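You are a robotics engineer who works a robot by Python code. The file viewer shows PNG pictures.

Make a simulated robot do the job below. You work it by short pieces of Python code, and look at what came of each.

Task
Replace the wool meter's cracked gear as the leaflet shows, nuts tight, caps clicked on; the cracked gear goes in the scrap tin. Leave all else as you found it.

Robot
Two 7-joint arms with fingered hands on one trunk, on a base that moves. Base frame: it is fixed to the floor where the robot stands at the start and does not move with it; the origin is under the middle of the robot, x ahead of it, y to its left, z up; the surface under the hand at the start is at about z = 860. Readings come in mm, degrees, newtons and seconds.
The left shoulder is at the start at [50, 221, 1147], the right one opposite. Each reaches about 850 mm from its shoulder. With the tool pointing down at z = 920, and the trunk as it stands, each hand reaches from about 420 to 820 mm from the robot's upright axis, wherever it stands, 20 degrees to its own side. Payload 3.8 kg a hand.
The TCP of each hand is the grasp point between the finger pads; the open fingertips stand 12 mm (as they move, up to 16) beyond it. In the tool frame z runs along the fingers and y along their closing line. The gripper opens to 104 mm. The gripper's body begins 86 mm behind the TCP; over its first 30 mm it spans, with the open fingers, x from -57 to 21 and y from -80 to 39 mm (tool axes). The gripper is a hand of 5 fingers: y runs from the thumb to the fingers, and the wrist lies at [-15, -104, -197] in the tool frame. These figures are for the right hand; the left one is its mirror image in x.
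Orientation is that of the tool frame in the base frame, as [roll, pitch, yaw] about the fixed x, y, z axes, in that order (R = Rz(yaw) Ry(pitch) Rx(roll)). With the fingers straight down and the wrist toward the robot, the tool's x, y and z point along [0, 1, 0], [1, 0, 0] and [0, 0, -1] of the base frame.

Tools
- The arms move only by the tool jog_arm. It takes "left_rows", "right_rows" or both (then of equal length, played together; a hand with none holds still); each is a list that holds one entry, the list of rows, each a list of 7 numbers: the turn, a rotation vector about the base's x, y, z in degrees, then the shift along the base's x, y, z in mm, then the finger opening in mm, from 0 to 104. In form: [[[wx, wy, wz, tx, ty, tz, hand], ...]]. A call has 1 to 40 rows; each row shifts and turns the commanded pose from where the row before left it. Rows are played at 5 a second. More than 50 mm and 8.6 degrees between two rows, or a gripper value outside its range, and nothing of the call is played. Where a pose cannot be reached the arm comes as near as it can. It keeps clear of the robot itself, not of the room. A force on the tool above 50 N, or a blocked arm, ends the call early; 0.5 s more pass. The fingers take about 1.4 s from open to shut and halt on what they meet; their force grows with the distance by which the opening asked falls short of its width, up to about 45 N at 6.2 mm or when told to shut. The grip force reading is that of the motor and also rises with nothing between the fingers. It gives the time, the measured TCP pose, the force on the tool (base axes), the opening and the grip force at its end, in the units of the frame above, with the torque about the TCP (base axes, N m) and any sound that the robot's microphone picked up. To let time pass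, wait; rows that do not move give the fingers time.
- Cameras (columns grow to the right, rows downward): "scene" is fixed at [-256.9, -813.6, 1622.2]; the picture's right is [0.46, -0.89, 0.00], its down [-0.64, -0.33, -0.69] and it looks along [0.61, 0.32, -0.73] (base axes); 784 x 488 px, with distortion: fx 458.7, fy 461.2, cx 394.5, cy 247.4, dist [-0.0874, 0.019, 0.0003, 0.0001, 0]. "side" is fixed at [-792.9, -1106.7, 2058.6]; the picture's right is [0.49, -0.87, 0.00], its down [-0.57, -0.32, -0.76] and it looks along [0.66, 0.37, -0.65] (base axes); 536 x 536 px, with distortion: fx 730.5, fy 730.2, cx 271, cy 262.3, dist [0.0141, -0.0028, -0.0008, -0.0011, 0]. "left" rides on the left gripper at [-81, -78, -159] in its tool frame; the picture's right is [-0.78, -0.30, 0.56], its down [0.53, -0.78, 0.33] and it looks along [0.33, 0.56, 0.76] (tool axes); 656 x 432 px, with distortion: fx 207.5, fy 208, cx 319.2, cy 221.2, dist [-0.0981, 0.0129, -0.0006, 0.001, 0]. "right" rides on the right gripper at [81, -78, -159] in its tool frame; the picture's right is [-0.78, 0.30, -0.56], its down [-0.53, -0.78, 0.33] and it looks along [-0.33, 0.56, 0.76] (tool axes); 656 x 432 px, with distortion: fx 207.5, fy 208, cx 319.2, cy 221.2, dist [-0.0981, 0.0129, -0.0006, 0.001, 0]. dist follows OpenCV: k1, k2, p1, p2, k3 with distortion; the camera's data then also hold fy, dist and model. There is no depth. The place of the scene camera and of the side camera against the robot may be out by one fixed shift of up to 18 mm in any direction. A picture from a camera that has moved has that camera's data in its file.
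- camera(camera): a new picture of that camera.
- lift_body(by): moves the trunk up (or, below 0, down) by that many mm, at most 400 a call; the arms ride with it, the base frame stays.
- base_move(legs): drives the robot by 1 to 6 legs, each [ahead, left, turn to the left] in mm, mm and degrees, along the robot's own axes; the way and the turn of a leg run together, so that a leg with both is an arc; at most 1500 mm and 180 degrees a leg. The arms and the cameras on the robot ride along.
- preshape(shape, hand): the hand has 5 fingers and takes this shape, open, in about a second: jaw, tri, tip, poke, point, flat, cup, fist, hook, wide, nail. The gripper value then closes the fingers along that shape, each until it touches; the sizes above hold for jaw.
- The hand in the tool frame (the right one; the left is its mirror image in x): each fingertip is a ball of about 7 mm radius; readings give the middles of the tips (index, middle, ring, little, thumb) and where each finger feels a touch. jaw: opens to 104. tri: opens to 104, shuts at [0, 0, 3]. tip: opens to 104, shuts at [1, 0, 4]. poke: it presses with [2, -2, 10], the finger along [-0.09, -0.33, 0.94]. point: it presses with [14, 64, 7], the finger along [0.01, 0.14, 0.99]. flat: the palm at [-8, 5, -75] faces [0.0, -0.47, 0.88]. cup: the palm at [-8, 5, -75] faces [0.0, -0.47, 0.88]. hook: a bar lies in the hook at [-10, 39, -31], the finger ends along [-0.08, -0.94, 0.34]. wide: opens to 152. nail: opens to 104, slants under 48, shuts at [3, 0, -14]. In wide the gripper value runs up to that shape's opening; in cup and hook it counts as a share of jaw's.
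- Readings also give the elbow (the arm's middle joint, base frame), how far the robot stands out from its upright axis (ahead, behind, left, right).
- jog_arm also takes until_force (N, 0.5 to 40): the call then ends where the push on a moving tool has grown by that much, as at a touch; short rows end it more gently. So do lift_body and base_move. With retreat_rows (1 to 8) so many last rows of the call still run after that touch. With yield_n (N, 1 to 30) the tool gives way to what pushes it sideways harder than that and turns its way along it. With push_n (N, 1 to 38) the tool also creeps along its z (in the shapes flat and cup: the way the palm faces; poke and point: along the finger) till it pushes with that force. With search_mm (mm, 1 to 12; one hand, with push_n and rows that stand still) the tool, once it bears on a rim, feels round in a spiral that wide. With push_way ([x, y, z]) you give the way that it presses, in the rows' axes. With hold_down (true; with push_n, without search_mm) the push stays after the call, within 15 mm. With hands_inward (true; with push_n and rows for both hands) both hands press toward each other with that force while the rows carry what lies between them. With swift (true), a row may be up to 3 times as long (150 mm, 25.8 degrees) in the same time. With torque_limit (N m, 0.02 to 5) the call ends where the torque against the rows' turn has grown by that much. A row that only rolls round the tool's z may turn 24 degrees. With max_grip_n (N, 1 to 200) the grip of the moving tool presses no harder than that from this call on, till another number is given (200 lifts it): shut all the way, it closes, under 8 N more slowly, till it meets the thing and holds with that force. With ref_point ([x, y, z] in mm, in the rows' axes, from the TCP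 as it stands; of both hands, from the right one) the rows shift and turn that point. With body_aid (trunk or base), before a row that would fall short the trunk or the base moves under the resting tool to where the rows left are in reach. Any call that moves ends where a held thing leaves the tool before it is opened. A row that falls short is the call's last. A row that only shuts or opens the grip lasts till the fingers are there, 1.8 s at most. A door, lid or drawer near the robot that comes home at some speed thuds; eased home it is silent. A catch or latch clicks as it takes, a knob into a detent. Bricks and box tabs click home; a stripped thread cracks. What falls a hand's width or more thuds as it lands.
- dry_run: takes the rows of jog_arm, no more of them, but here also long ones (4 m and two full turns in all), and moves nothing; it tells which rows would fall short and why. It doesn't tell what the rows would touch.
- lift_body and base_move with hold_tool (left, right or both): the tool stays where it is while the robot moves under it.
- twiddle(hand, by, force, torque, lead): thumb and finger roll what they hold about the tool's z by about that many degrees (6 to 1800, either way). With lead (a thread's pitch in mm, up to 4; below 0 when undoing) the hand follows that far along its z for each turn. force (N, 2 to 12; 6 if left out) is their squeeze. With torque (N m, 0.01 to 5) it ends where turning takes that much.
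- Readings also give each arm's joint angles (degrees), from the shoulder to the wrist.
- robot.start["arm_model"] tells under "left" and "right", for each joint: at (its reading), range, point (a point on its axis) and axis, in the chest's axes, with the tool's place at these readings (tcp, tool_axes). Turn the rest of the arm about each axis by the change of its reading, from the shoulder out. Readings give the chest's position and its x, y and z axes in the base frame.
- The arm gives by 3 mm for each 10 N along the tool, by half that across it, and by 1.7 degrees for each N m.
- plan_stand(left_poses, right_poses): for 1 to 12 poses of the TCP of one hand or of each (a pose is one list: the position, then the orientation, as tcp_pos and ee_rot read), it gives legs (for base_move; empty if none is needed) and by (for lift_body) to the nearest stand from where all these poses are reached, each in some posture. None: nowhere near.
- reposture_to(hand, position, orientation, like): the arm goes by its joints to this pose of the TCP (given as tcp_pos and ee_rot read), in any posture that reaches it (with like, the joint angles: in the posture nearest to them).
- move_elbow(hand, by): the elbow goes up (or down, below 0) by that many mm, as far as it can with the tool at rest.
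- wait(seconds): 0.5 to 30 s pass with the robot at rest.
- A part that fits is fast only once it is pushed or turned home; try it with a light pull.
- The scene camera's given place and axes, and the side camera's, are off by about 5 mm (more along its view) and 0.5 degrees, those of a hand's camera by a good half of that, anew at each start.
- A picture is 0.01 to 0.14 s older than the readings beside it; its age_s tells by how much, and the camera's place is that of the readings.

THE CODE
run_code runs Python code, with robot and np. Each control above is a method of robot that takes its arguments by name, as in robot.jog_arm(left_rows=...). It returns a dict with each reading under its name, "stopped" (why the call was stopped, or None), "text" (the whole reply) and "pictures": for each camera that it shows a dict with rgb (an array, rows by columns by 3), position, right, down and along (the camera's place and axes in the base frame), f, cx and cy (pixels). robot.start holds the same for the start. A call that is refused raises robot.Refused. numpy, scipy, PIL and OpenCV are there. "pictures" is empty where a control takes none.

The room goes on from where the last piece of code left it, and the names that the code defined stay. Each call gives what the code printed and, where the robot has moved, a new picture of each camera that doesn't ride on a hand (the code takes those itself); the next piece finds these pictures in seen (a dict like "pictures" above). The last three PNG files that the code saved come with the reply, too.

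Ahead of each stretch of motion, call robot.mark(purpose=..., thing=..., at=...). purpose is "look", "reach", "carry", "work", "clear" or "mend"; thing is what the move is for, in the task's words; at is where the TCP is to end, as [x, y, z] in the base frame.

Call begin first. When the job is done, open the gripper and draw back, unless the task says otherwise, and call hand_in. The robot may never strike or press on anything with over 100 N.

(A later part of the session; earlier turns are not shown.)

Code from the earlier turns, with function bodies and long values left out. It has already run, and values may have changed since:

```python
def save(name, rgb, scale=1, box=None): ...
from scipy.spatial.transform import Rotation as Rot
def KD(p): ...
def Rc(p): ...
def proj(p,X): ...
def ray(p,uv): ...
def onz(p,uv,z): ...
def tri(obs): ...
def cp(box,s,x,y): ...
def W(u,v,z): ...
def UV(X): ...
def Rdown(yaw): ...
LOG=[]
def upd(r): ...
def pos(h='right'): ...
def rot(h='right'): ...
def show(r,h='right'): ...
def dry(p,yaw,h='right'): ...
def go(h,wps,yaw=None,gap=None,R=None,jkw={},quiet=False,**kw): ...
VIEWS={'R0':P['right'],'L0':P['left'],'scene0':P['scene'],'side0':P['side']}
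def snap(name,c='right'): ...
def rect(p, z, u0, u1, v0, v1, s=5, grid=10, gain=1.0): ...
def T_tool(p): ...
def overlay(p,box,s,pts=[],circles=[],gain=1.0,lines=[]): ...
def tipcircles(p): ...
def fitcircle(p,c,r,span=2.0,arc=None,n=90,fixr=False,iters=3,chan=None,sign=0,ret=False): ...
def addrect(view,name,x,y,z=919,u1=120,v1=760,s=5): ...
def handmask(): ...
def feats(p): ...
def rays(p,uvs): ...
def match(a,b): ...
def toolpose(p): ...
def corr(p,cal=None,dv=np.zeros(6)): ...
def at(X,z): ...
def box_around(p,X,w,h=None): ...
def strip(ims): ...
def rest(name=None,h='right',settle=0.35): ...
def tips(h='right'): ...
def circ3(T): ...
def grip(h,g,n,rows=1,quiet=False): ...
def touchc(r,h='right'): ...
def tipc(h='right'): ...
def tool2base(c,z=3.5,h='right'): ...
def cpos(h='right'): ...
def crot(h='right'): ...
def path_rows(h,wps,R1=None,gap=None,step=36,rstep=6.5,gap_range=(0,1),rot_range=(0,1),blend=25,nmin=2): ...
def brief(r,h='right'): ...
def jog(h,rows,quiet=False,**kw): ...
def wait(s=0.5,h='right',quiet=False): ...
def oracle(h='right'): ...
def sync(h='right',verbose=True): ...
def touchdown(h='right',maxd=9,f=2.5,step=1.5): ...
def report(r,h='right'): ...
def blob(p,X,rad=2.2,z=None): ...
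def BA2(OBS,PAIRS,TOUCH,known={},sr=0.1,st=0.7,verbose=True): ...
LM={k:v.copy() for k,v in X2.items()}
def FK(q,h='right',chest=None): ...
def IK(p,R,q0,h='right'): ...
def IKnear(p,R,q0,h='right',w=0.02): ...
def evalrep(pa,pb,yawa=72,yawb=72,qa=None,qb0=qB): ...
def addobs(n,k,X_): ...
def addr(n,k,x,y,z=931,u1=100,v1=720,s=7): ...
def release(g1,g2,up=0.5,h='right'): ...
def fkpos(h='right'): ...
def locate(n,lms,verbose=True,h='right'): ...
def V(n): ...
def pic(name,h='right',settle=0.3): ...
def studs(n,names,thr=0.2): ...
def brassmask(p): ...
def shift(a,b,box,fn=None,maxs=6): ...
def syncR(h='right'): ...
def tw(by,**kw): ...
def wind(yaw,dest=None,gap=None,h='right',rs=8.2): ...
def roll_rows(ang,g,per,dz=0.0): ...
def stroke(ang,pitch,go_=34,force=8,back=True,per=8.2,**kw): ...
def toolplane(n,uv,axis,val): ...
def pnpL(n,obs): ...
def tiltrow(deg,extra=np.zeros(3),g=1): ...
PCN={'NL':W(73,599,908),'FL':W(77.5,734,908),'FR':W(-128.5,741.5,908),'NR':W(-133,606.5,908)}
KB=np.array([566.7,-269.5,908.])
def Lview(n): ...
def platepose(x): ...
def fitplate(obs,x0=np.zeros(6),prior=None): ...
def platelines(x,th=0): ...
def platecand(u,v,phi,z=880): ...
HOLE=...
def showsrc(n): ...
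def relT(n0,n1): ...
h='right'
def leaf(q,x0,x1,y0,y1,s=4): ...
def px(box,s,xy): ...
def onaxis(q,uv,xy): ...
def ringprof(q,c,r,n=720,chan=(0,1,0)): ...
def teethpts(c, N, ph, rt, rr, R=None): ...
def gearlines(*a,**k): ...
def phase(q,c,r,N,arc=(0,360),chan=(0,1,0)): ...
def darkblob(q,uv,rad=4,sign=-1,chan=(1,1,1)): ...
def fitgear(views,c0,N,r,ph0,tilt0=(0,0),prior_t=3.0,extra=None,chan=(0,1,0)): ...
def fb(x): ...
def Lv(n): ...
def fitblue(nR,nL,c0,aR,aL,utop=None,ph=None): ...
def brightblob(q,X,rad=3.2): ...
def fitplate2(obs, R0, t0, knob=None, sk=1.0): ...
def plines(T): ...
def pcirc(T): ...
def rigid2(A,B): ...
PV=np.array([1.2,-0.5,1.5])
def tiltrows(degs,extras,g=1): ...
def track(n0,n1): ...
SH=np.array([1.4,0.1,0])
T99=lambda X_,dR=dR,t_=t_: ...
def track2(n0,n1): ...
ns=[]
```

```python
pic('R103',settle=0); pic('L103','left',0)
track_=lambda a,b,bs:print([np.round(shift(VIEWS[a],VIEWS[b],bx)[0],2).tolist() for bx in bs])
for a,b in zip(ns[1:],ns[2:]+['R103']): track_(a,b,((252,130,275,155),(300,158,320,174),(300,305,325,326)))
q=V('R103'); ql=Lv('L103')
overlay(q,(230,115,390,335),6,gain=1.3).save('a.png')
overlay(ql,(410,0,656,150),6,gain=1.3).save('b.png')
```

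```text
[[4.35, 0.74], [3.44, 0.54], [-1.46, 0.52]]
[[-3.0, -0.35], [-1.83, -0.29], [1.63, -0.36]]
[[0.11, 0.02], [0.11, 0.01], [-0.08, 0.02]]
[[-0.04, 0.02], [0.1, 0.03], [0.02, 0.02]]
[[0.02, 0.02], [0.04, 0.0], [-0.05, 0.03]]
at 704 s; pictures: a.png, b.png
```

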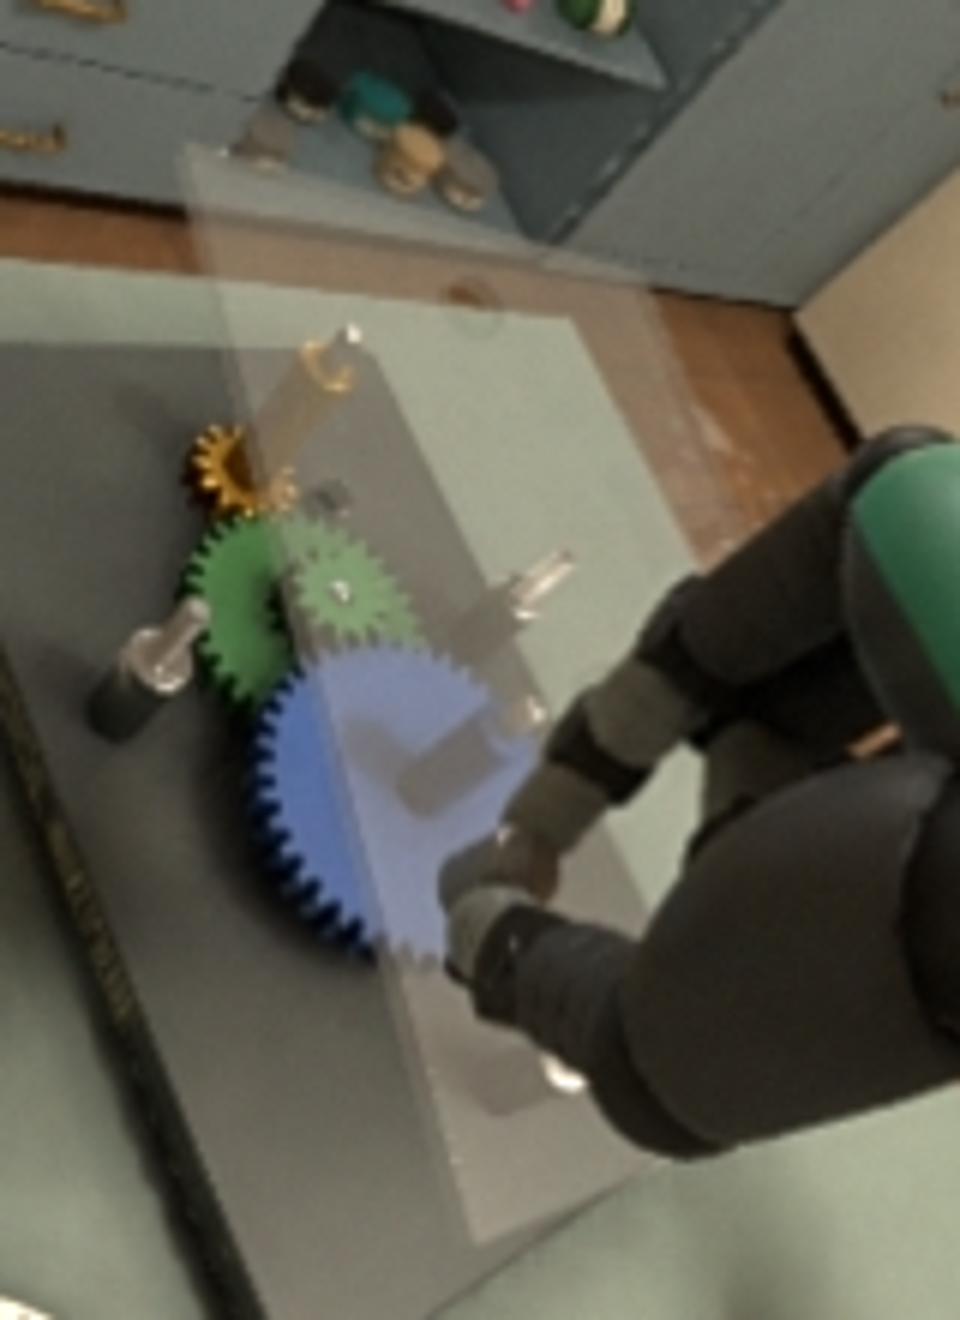

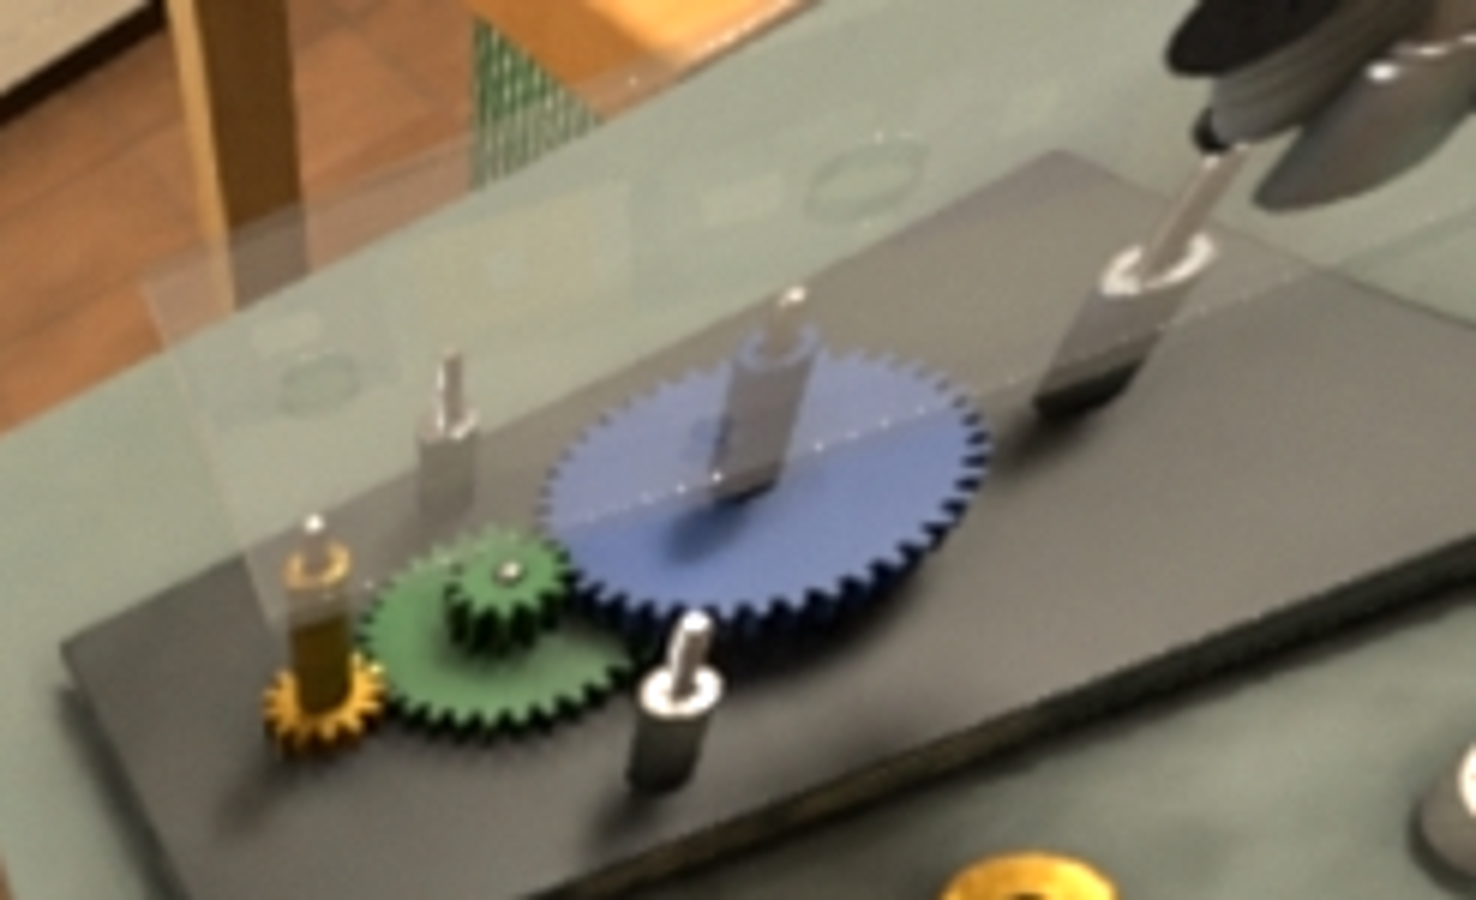

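```python
bR=(230,115); bL=(410,0)
tt=locate('R103',[(LM['pinR'],px(bR,6,(350,334))),(LM['pin'],px(bR,6,(340,591))),(LM['nutFar'],px(bR,6,(566,559))),(LM['nutNear'],px(bR,6,(195,611))),(LM['pinD'],px(bR,6,(535,712)))])
q=V('R103')
HM={k:HOLE[k]-[0,0,2.7] for k in HOLE}
def platefit(nR,nL,oR,oL,bR,sR,bL,sL,show=True):
    q=V(nR); ql=Lv(nL); R_,t_=toolpose(VIEWS[nR]); t_=t_+VIEWS[nR].get('dv',np.zeros(6))[3:]
    M=dict(HM); M.update(PCN)
    obs=[(q,M[k],px(bR,sR,v)) for k,v in oR.items()]+[(ql,M[k],px(bL,sL,v)) for k,v in oL.items()]
    x,T,res=fitplate2(obs,Rot.identity(),t_-[0,0,12],knob=t_+R_@[1.5,-0.5,1.8],sk=1.5)
    print(x[:3].round(2),res.round(1))
    tgt={'R':LM['pinR'],'D':LM['pinD'],'near':LM['nutNear'],'far':LM['nutFar'],'right':LM['nutRight']}
    for k in HOLE: print(k,'off',(T(HOLE[k])-tgt[k])[:2].round(1),'top z',T(HOLE[k])[2].round(1))
    print('knob',(T(KB)-KB-SH).round(1))
    return x,T
x,T=platefit('R103','L103',dict(NL=(188,147),NR=(480,1241),FL=(648,285),R=(472,306),near=(330,498)),dict(R=(318,384),D=(866,180),near=(718,435),FL=(145,278)),bR,6,bL,6)
overlay(q,(230,115,390,335),5,gain=1.3,lines=plines(T),circles=pcirc(T)).save('a.png')
overlay(ql,(410,0,656,150),5,gain=1.3,lines=plines(T),circles=pcirc(T)).save('b.png')
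```

```text
R103 true tcp [ 567.19 -271.81  973.08] cmd [ 566.15 -271.72  973.48] err [ 1.04 -0.08 -0.4 ] res [[0.1, 0.4], [-0.1, 0.3], [-0.0, -0.1], [0.5, -0.2], [-0.1, -0.8]]
[ 2.92  0.71 -8.74] [ 0.3 -2.   0.9  2.2 -1.6 -0.9  0.6  2.5 -0.8  0.4  0.8  0.9 -0.2 -0.2 -2.8  0.3 -0.3 -1.7 -0.1  0.5  1.2]
R off [ 14.3 -14.2] top z 966.8
D off [ 0.2 -8.8] top z 962.5
near off [ 8.5 -2.7] top z 966.0
far off [  3.1 -18.8] top z 962.8
right off [-9.8 -5. ] top z 959.6
knob [-2.   0.2 54.6]
at 704 s; pictures: a.png, b.png
```

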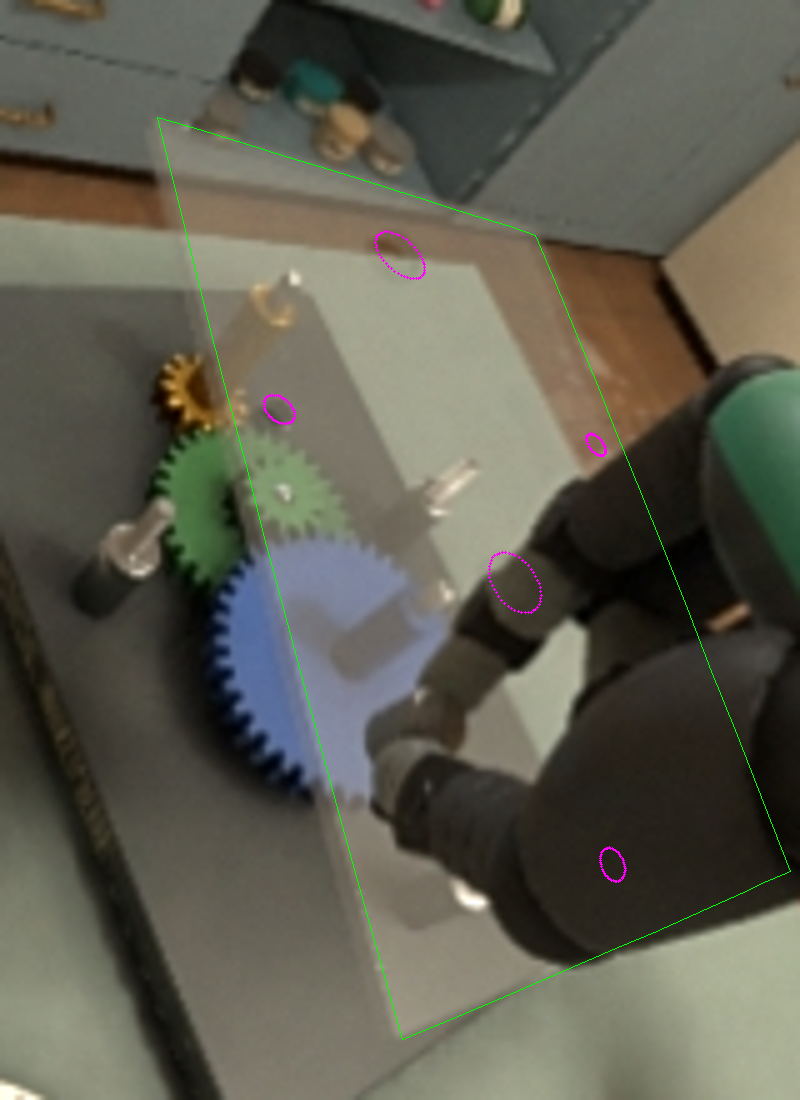

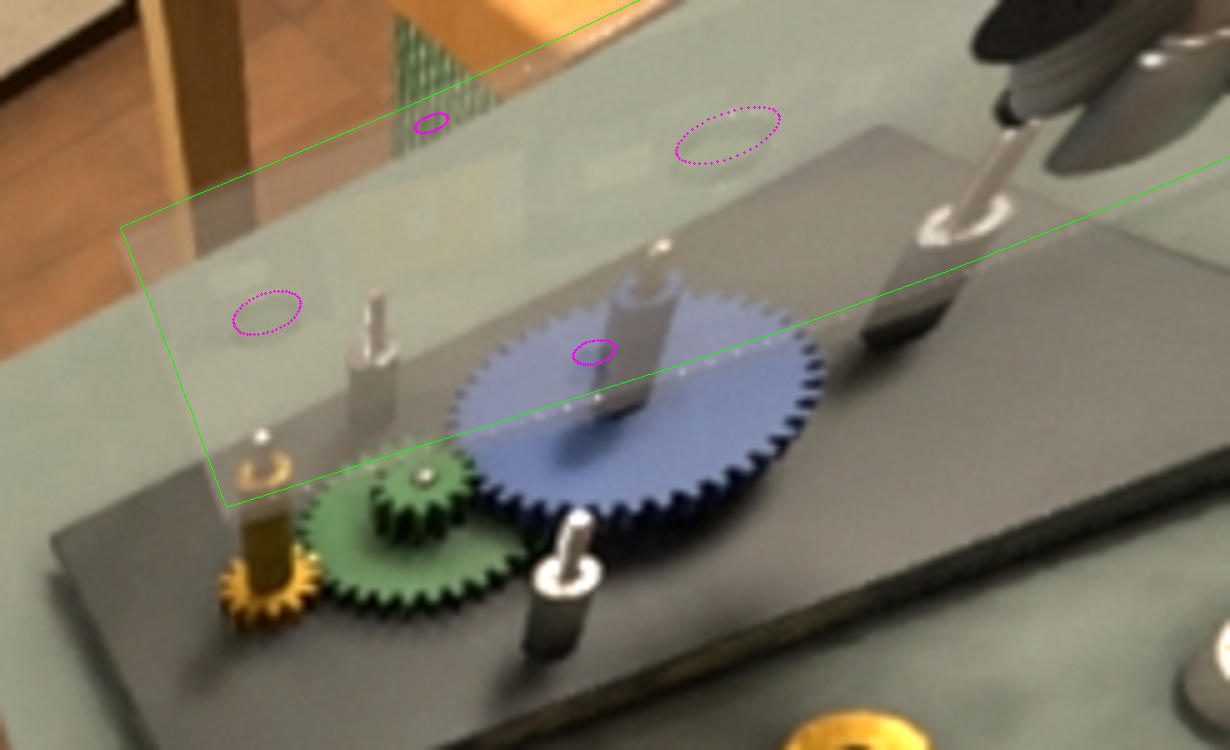

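```python
def smoothrows(w,d,n,g=1,pv=None):
    f=np.sin(np.pi*(np.arange(n)+0.5)/n)**2; f/=f.sum(); R=crot(); rows=[]
    for a in f:
        Q=Rot.from_rotvec(np.array(w)*a,degrees=True); p_=R.apply(PV if pv is None else pv)
        rows.append([*(np.array(w)*a),*(p_-Q.apply(p_)+np.array(d)*a),g]); R=Q*R
    return [[float(x) for x in r] for r in rows]
PV=np.array([2.0,-1.0,2.0])
r=jog(h,smoothrows([0,0,8.7],[2.0,-0.2,-7],14))
ns=[]
for i in range(3):
    r=wait(0.5,quiet=True); n='R104_%d'%i; pic(n,settle=0); ns.append(n)
for a,b in zip(ns,ns[1:]): track_(a,b,((252,130,275,155),(300,158,320,174),(300,305,325,326)))
pic('R104',settle=0); pic('L104','left',0)
q=V('R104'); ql=Lv('L104')
overlay(q,(230,115,390,335),6,gain=1.3).save('a.png')
overlay(ql,(410,0,656,150),6,gain=1.3).save('b.png')
```

```text
t 707.2 stop: None | pos [569.0, -271.1, 965.3] cmd [568.4, -271.7, 966.5] rot [169.2, -1.3, 127.0] F [-0.2, 0.2, -1.1] T [-0.06, 0.11, 0.01] gap 13.7 gf 28.3
    tips [[1.1, 10.3, 2.7], [-8.2, -1.7, -59.2], [6.0, -11.0, 1.4]] {'right_touch': [[2.6, 7.0, 2.2], None, None, None, [6.7, -7.9, 1.7]]}
[[-0.88, 0.0], [-0.83, 0.27], [2.34, 1.65]]
[[2.01, -1.13], [2.14, -0.93], [3.0, -0.0]]
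at 709 s; pictures: scene, side, a.png, b.png
```

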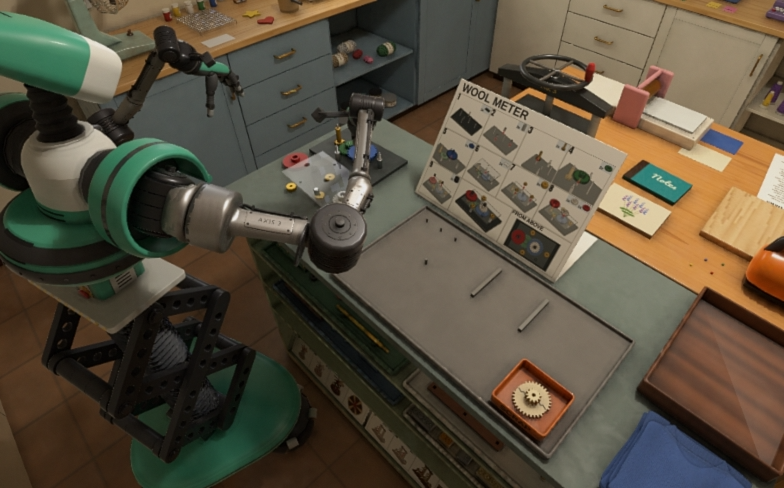

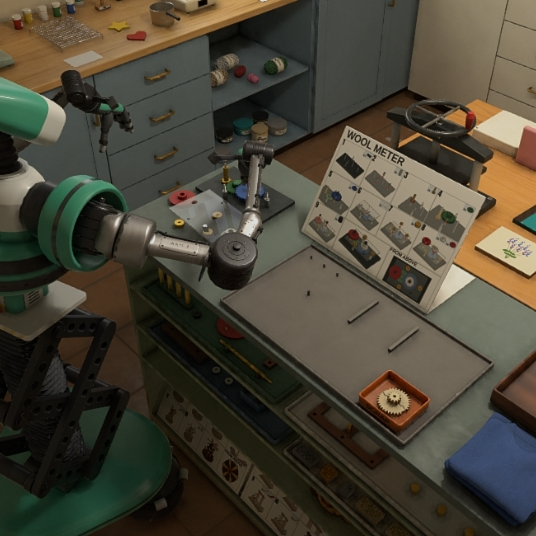

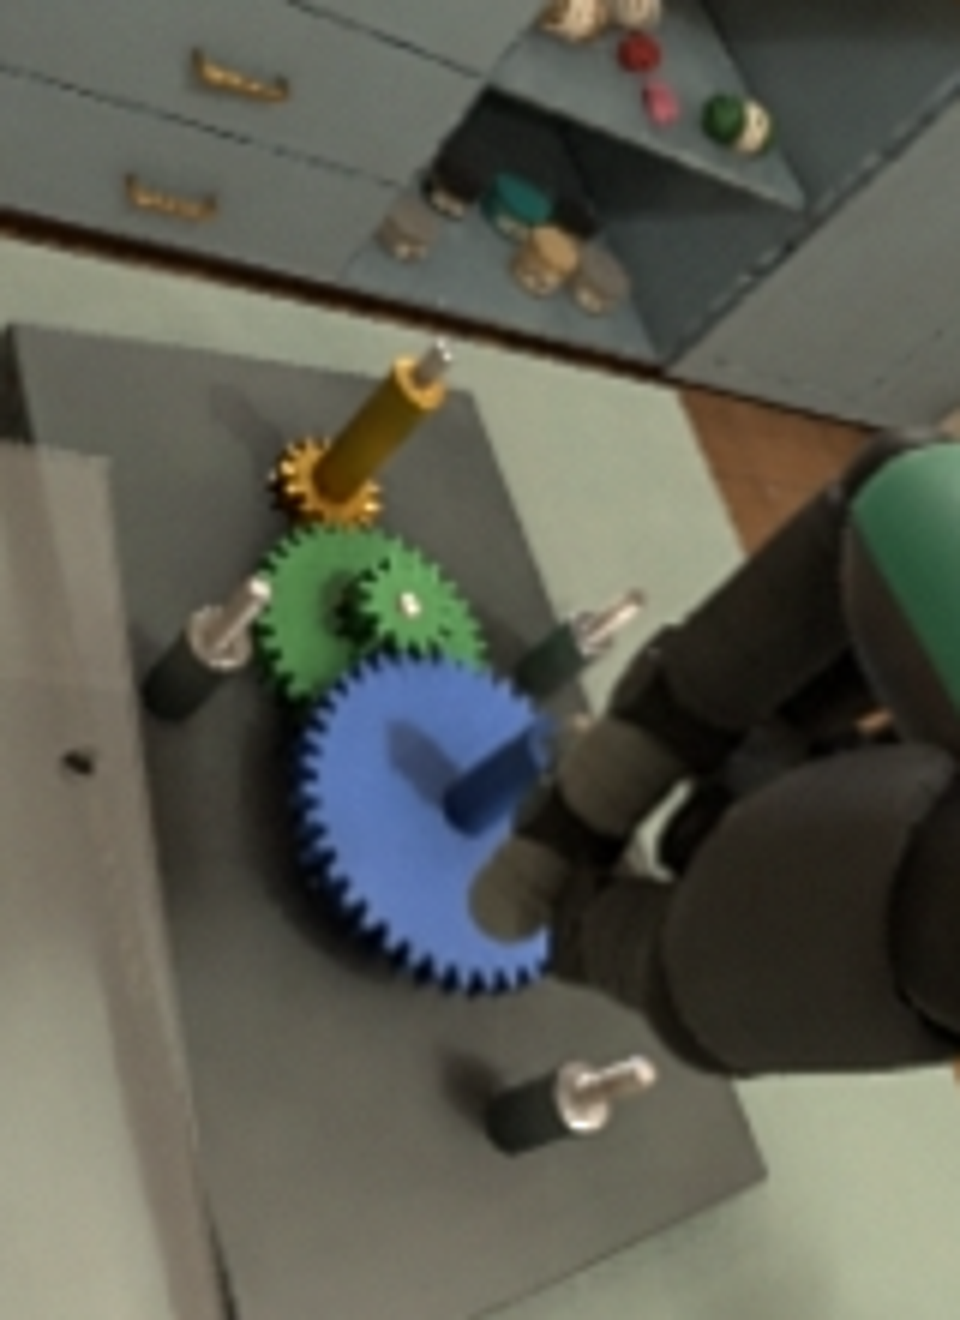

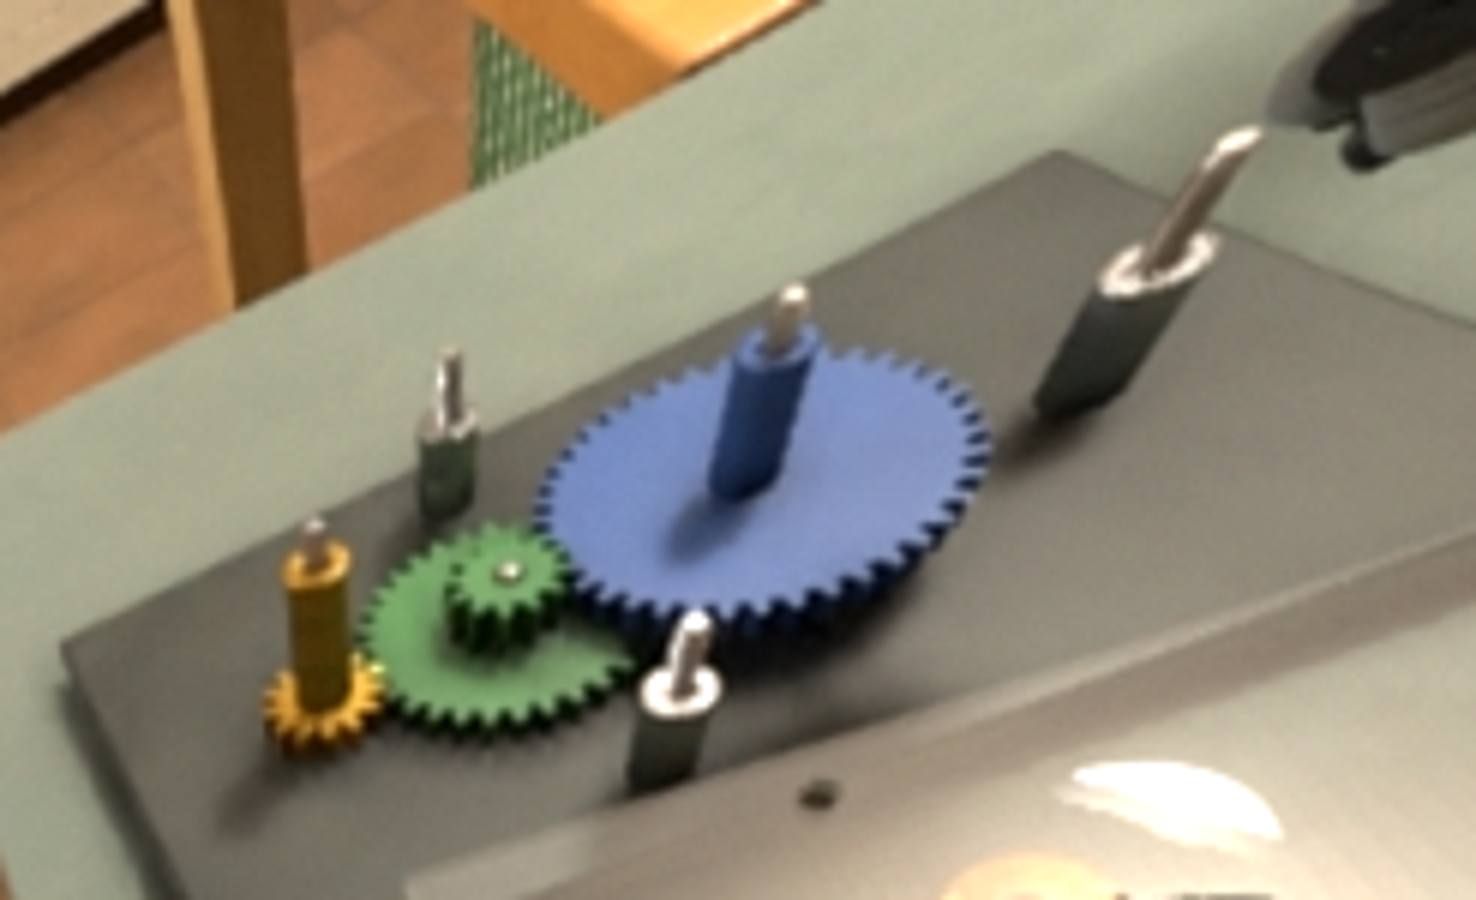

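```python
for e in LOG[-4:]: print({k:e[k] for k in e if k in('t','stopped','heard','right_finger_gap','right_grasp_force','right_fingertips','right_tcp_pos','right_ee_rot','right_ft_force')})
pic('R105',settle=0.3); pic('L105','left',0)
sn=robot.camera(camera='scene')['pictures']['scene']; sd=robot.camera(camera='side')['pictures']['side']
VIEWS['S105']=sn; VIEWS['D105']=sd
strip([overlay(sn,(255,120,415,240),5,gain=1.3),overlay(sd,(155,150,295,270),5,gain=1.3)]).save('a.png')
overlay(VIEWS['R105'],(40,120,380,432),4,gain=1.2).save('b.png')
overlay(VIEWS['L105'],(380,20,656,330),4,gain=1.2).save('c.png')
```

```text
{'stopped': None, 't': 707.2, 'right_tcp_pos': [569.0, -271.1, 965.3], 'right_ee_rot': [169.2, -1.3, 127.0], 'right_ft_force': [-0.2, 0.2, -1.1], 'right_finger_gap': 13.7, 'right_grasp_force': 28.3, 'right_fingertips': [[1.1, 10.3, 2.7], [-8.2, -1.7, -59.2], [-24.9, -4.0, -66.4], [-37.3, -5.4, -70.7], [6.0, -11.0, 1.4]]}
{'stopped': None, 't': 707.7, 'right_tcp_pos': [569.0, -271.0, 965.4], 'right_ee_rot': [169.2, -1.3, 127.0], 'right_ft_force': [0.1, 0.6, -2.3], 'right_finger_gap': 13.5, 'right_grasp_force': 27.3, 'right_fingertips': [[1.1, 10.3, 2.7], [-8.2, -1.7, -59.2], [-24.9, -4.0, -66.4], [-37.3, -5.4, -70.7], [4.0, -11.5, 1.9]]}
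{'stopped': None, 't': 708.2, 'right_tcp_pos': [569.8, -271.5, 966.0], 'right_ee_rot': [169.1, -1.2, 127.0], 'right_ft_force': [-0.3, 0.1, -0.2], 'right_finger_gap': 10.8, 'right_grasp_force': 28.1, 'right_fingertips': [[5.4, -12.5, -9.0], [-8.2, -1.7, -59.2], [-24.9, -4.0, -66.4], [-37.3, -5.4, -70.7], [-5.8, 4.2, -4.2]]}
{'stopped': None, 't': 708.8, 'right_tcp_pos': [569.1, -271.8, 966.5], 'right_ee_rot': [169.6, -1.2, 126.9], 'right_ft_force': [0.0, -0.5, -0.1], 'right_finger_gap': 1.9, 'right_grasp_force': 0.0, 'right_fingertips': [[3.7, -6.7, 0.3], [-7.9, -4.0, -49.0], [-24.6, -7.2, -57.3], [-35.5, -7.6, -62.8], [-7.4, 2.0, -1.2]]}
at 709 s; pictures: a.png, b.png, c.png
```

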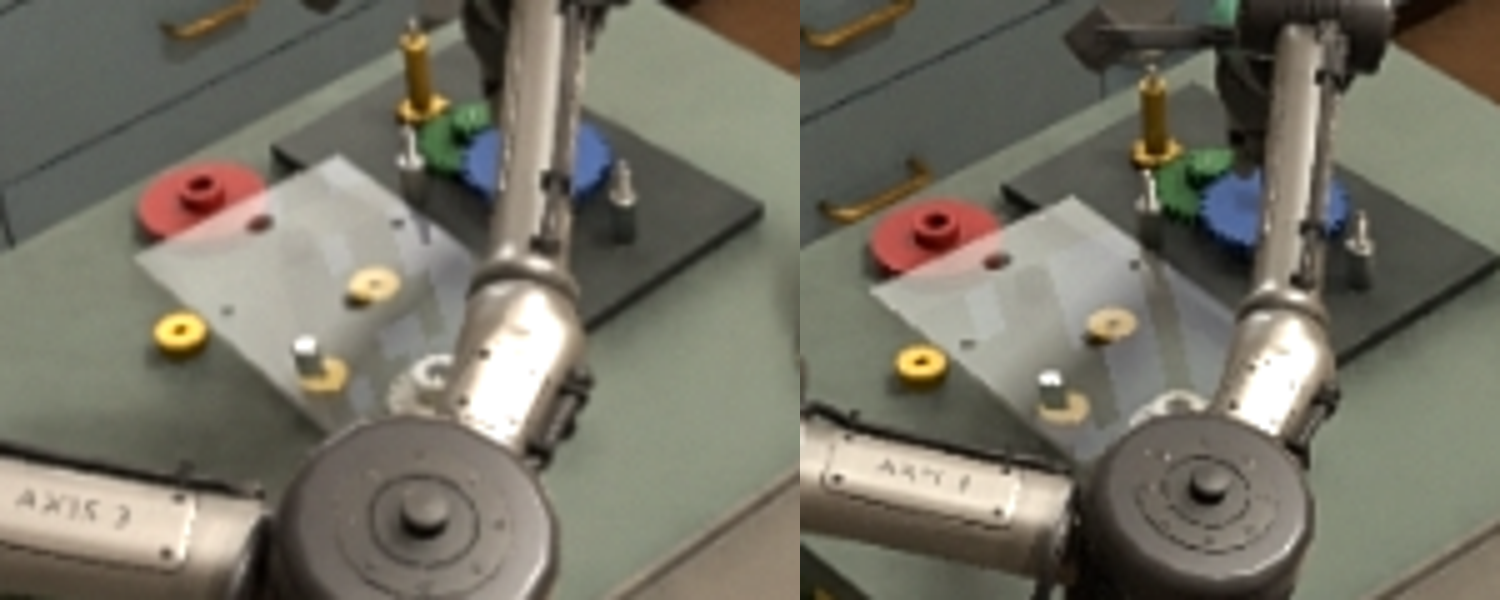

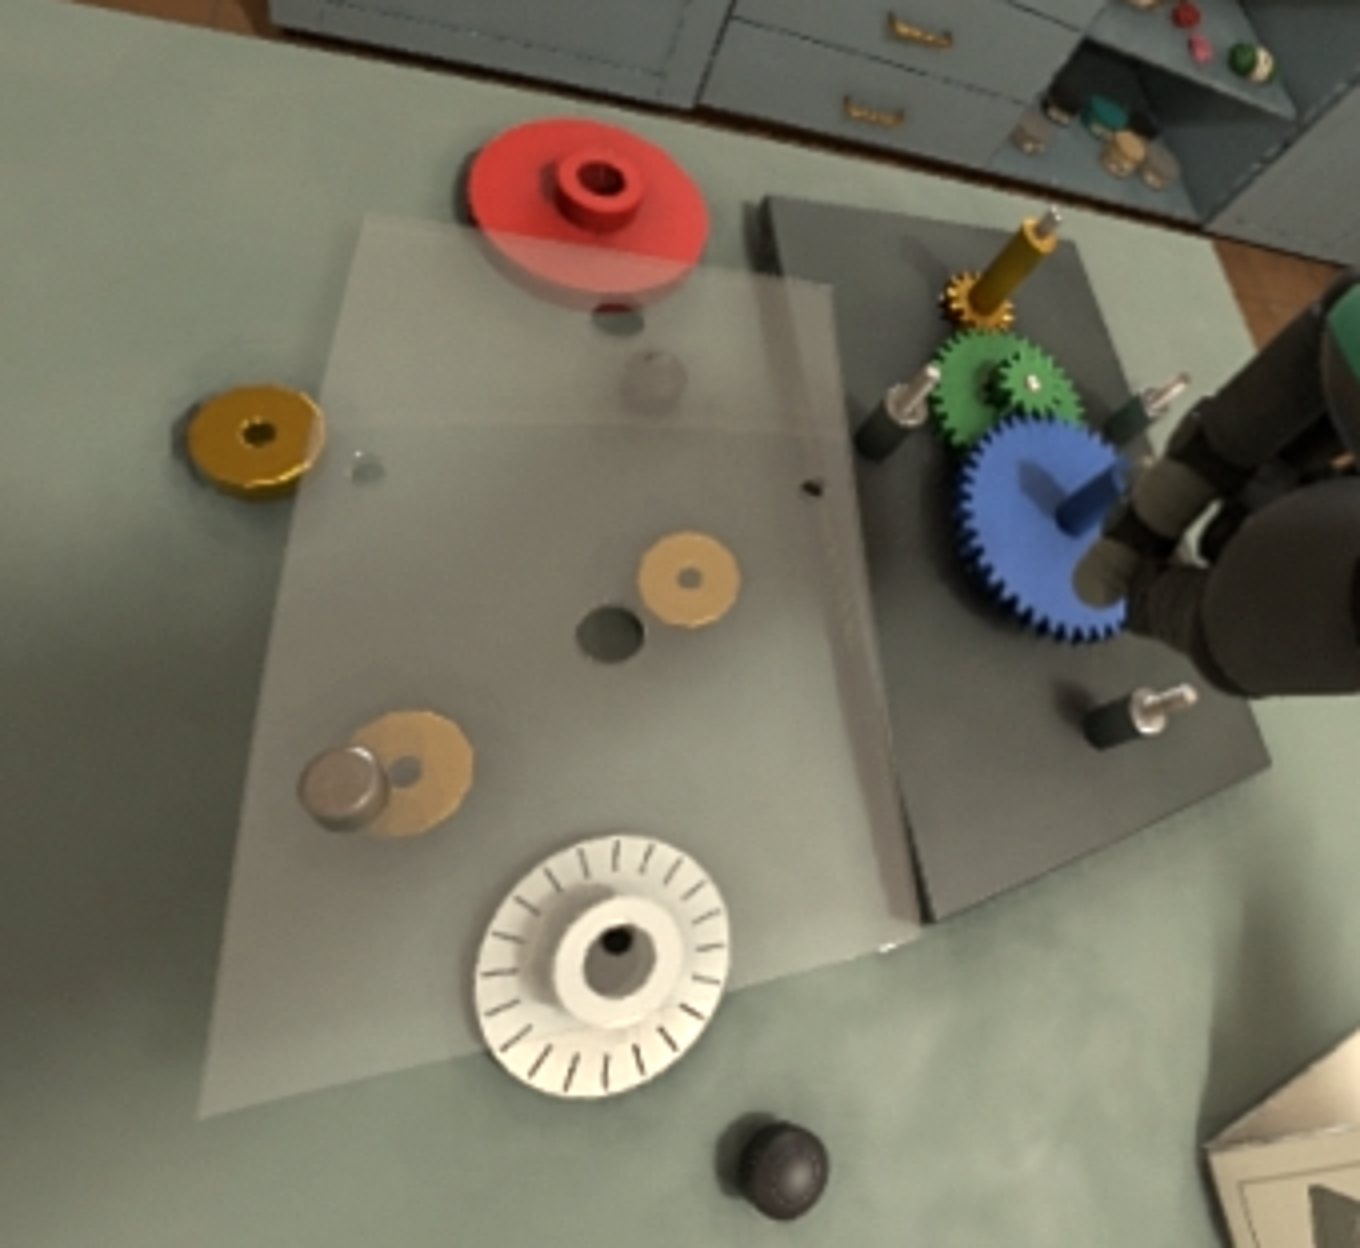

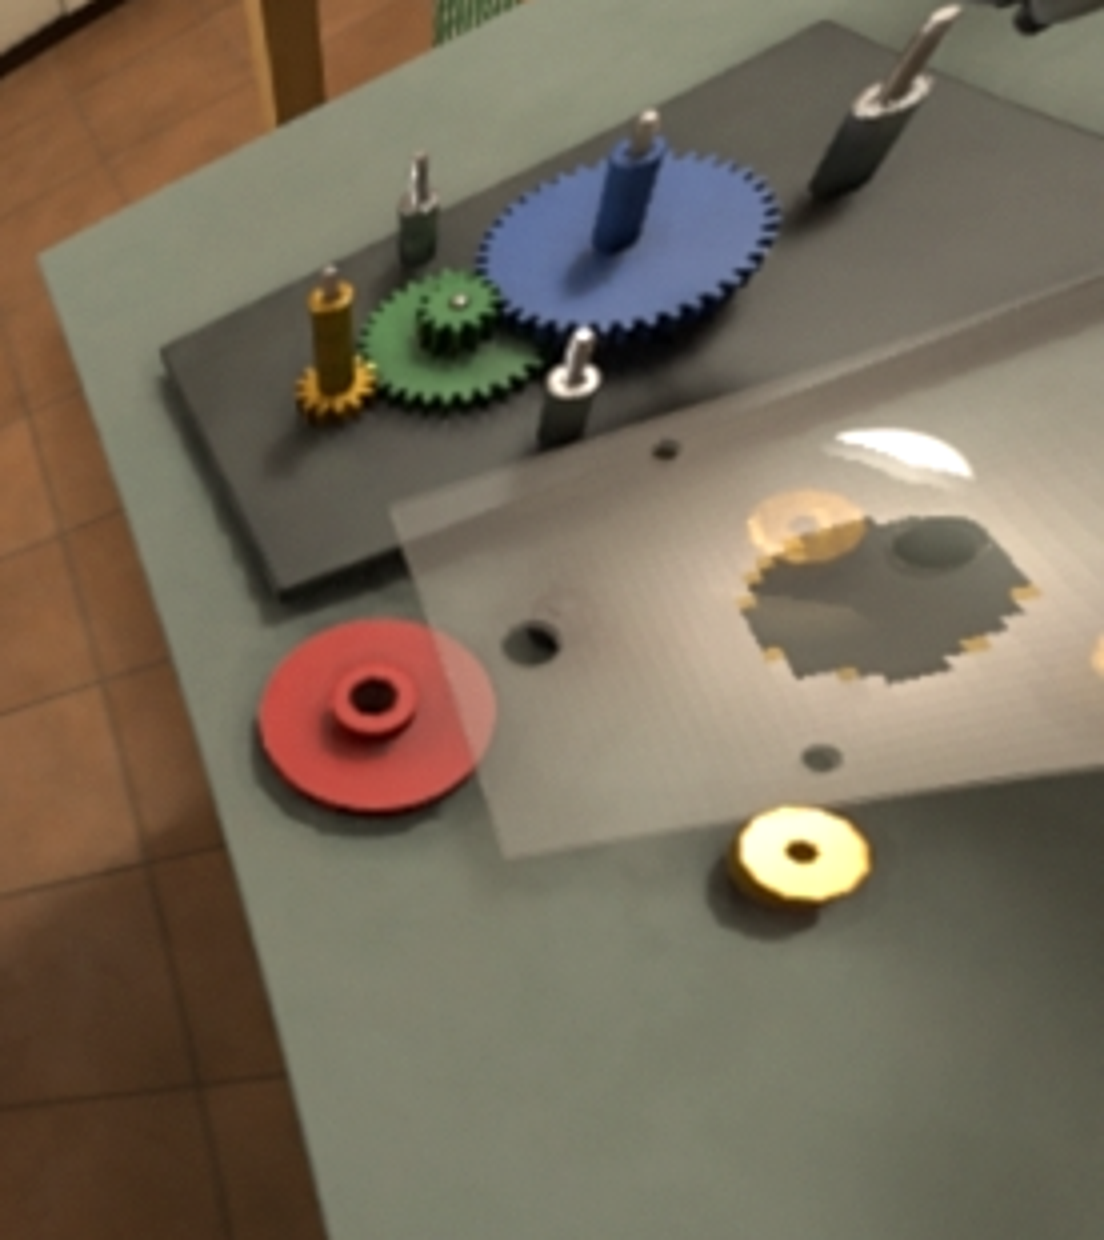

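```python
for e in LOG:
    if 520<e['t']<560 and e['right_shape']=='wide':
        print(e['t'],e['right_tcp_pos'],e['right_ee_rot'],'gap',e['right_finger_gap'],'gf',e['right_grasp_force'],'F',e['right_ft_force'],'T',e['right_torque'],e['stopped'])
        print('     tips',e['right_fingertips']); print('     touch',e.get('right_touch'))
for n in ('R47','R48','R49','R50','R51'): print(n,VIEWS[n]['cmd'].round(1),VIEWS[n]['eer'],VIEWS[n]['tips'][[0,1,4]].tolist())
strip([overlay(VIEWS[n],(400,0,656,200),3,gain=1.2) for n in ('L48','L49')]).save('a.png')
strip([overlay(VIEWS[n],(190,130,420,400),3,gain=1.2) for n in ('R48','R49')]).save('b.png')
```

```text
545.7 [629.5, -234.1, 969.9] [180.0, 0.3, 74.4] gap 150.5 gf 0.1 F [-0.2, -0.4, -0.7] T [0.0, -0.02, 0.04] None
     tips [[5.8, 82.7, -15.3], [-10.9, 78.1, -10.9], [-30.2, 76.6, -13.4], [-46.8, 69.6, -28.0], [-0.7, -84.1, -15.0]]
     touch None
546.2 [629.4, -234.0, 970.0] [179.9, 0.3, 74.4] gap 152.0 gf 0.0 F [-0.4, 0.2, -0.1] T [0.0, 0.04, -0.03] None
     tips [[5.8, 82.7, -15.3], [-11.4, 83.6, -12.8], [-27.6, 82.7, -17.1], [-45.1, 77.2, -37.2], [0.2, -82.9, -14.8]]
     touch None
547.5 [629.2, -233.5, 924.9] [180.0, 0.3, 74.4] gap 147.6 gf 0.1 F [0.0, 0.3, -1.1] T [0.01, 0.01, -0.01] None
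     tips [[6.6, 80.0, -13.6], [-11.2, 80.2, -10.4], [-27.6, 80.7, -13.5], [-45.1, 75.9, -35.6], [-0.6, -81.0, -11.8]]
     touch None
548.0 [629.1, -233.4, 925.0] [180.0, 0.3, 74.4] gap 146.1 gf 0.1 F [0.7, -1.1, 0.0] T [0.01, 0.02, 0.02] None
     tips [[5.7, 79.8, -11.7], [-11.2, 80.2, -10.4], [-27.6, 80.7, -13.5], [-45.1, 75.9, -35.6], [-0.6, -81.0, -11.8]]
     touch None
549.1 [629.8, -234.0, 897.3] [179.9, 0.3, 74.4] gap 148.4 gf 0.0 F [0.1, 0.2, -0.8] T [0.01, 0.02, -0.03] None
     tips [[5.8, 80.9, -13.4], [-12.2, 80.3, -12.2], [-27.2, 82.1, -16.3], [-45.0, 75.4, -35.5], [-0.8, -81.1, -13.3]]
     touch None
550.4 [628.6, -234.3, 899.9] [179.9, 0.3, 74.4] gap 129.7 gf 11.7 F [1.6, 0.4, 4.6] T [-0.02, -0.04, 0.0] None
     tips [[6.5, 72.7, -5.6], [-11.3, 71.3, -4.2], [-27.7, 72.6, -8.4], [-43.1, 62.3, -21.9], [0.0, -75.1, -7.2]]
     touch [[5.6, 68.3, -6.5], [-10.5, 66.7, -4.2], [-28.1, 67.2, -7.0], None, [-0.7, -67.7, -8.2]]
551.1 [628.4, -234.3, 900.1] [179.9, 0.2, 74.4] gap 128.5 gf 12.0 F [-0.7, -0.2, 4.0] T [0.0, 0.02, 0.02] None
     tips [[6.5, 72.7, -5.6], [-10.7, 73.0, -4.7], [-27.8, 73.4, -8.0], [-43.3, 61.0, -22.5], [1.1, -74.2, -5.9]]
     touch [[6.3, 67.8, -6.2], [-10.9, 68.2, -4.0], [-26.8, 67.5, -7.3], None, [0.9, -68.1, -7.0]]
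552.3 [632.0, -235.0, 910.2] [-179.5, 0.1, 74.2] gap 122.6 gf 10.3 F [8.3, -1.9, 2.3] T [0.11, 0.43, 0.02] None
     tips [[6.3, 68.2, -2.8], [-10.5, 68.4, -1.3], [-27.9, 69.5, -7.3], [-42.1, 58.6, -21.1], [0.0, -64.4, -2.0]]
     touch [[7.3, 63.3, -4.2], [-10.8, 63.3, -1.0], None, None, [0.5, -67.4, 4.0]]
554.3 [630.8, -234.0, 908.8] [-179.9, 0.1, 74.3] gap 122.6 gf 2.3 F [6.0, -0.3, 0.7] T [0.03, 0.02, 0.01] None
     tips [[5.7, 69.6, -2.0], [-11.7, 70.2, -1.0], [-28.2, 69.6, -5.6], [-42.1, 58.6, -21.1], [0.6, -70.8, -4.3]]
     touch [[7.0, 64.3, -3.6], [-11.1, 63.8, -1.0], None, None, None]
555.8 [629.9, -232.7, 904.4] [-180.0, 0.3, 74.2] gap 146.1 gf 0.1 F [0.4, 0.1, 0.0] T [0.02, 0.05, 0.0] None
     tips [[6.3, 79.3, -12.6], [-10.8, 81.1, -10.9], [-28.1, 80.8, -14.2], [-45.5, 76.4, -34.5], [-0.2, -81.9, -12.8]]
     touch None
558.9 [565.9, -270.2, 965.5] [180.0, 0.5, 120.1] gap 111.7 gf 0.0 F [-0.1, 0.0, -0.2] T [-0.04, 0.0, -0.01] None
     tips [[6.1, 61.2, 2.1], [-10.9, 61.9, 1.8], [-27.1, 62.4, -1.0], [-42.8, 59.7, -20.4], [-0.5, -62.8, 0.2]]
     touch None
R47 [ 628.9 -233.5  925. ] [180.    0.3  74.4] [[5.7, 79.8, -11.7], [-11.2, 80.2, -10.4], [-0.6, -81.0, -11.8]]
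R48 [ 628.9 -233.5  897.5] [179.9   0.2  74.4] [[6.5, 72.7, -5.6], [-10.7, 73.0, -4.7], [1.1, -74.2, -5.9]]
R49 [ 628.9 -233.5  908.5] [-179.5    0.1   74.2] [[6.3, 68.2, -2.8], [-10.5, 68.4, -1.3], [0.0, -64.4, -2.0]]
R50 [ 628.9 -233.5  908.5] [-179.9    0.1   74.3] [[5.7, 69.6, -2.0], [-11.7, 70.2, -1.0], [0.6, -70.8, -4.3]]
R51 [ 566.9 -269.6  965. ] [180.    0.4 119.9] [[9.2, 58.2, 2.7], [-9.4, 58.0, 3.7], [0.5, -60.5, 2.1]]
at 709 s; pictures: a.png, b.png
```

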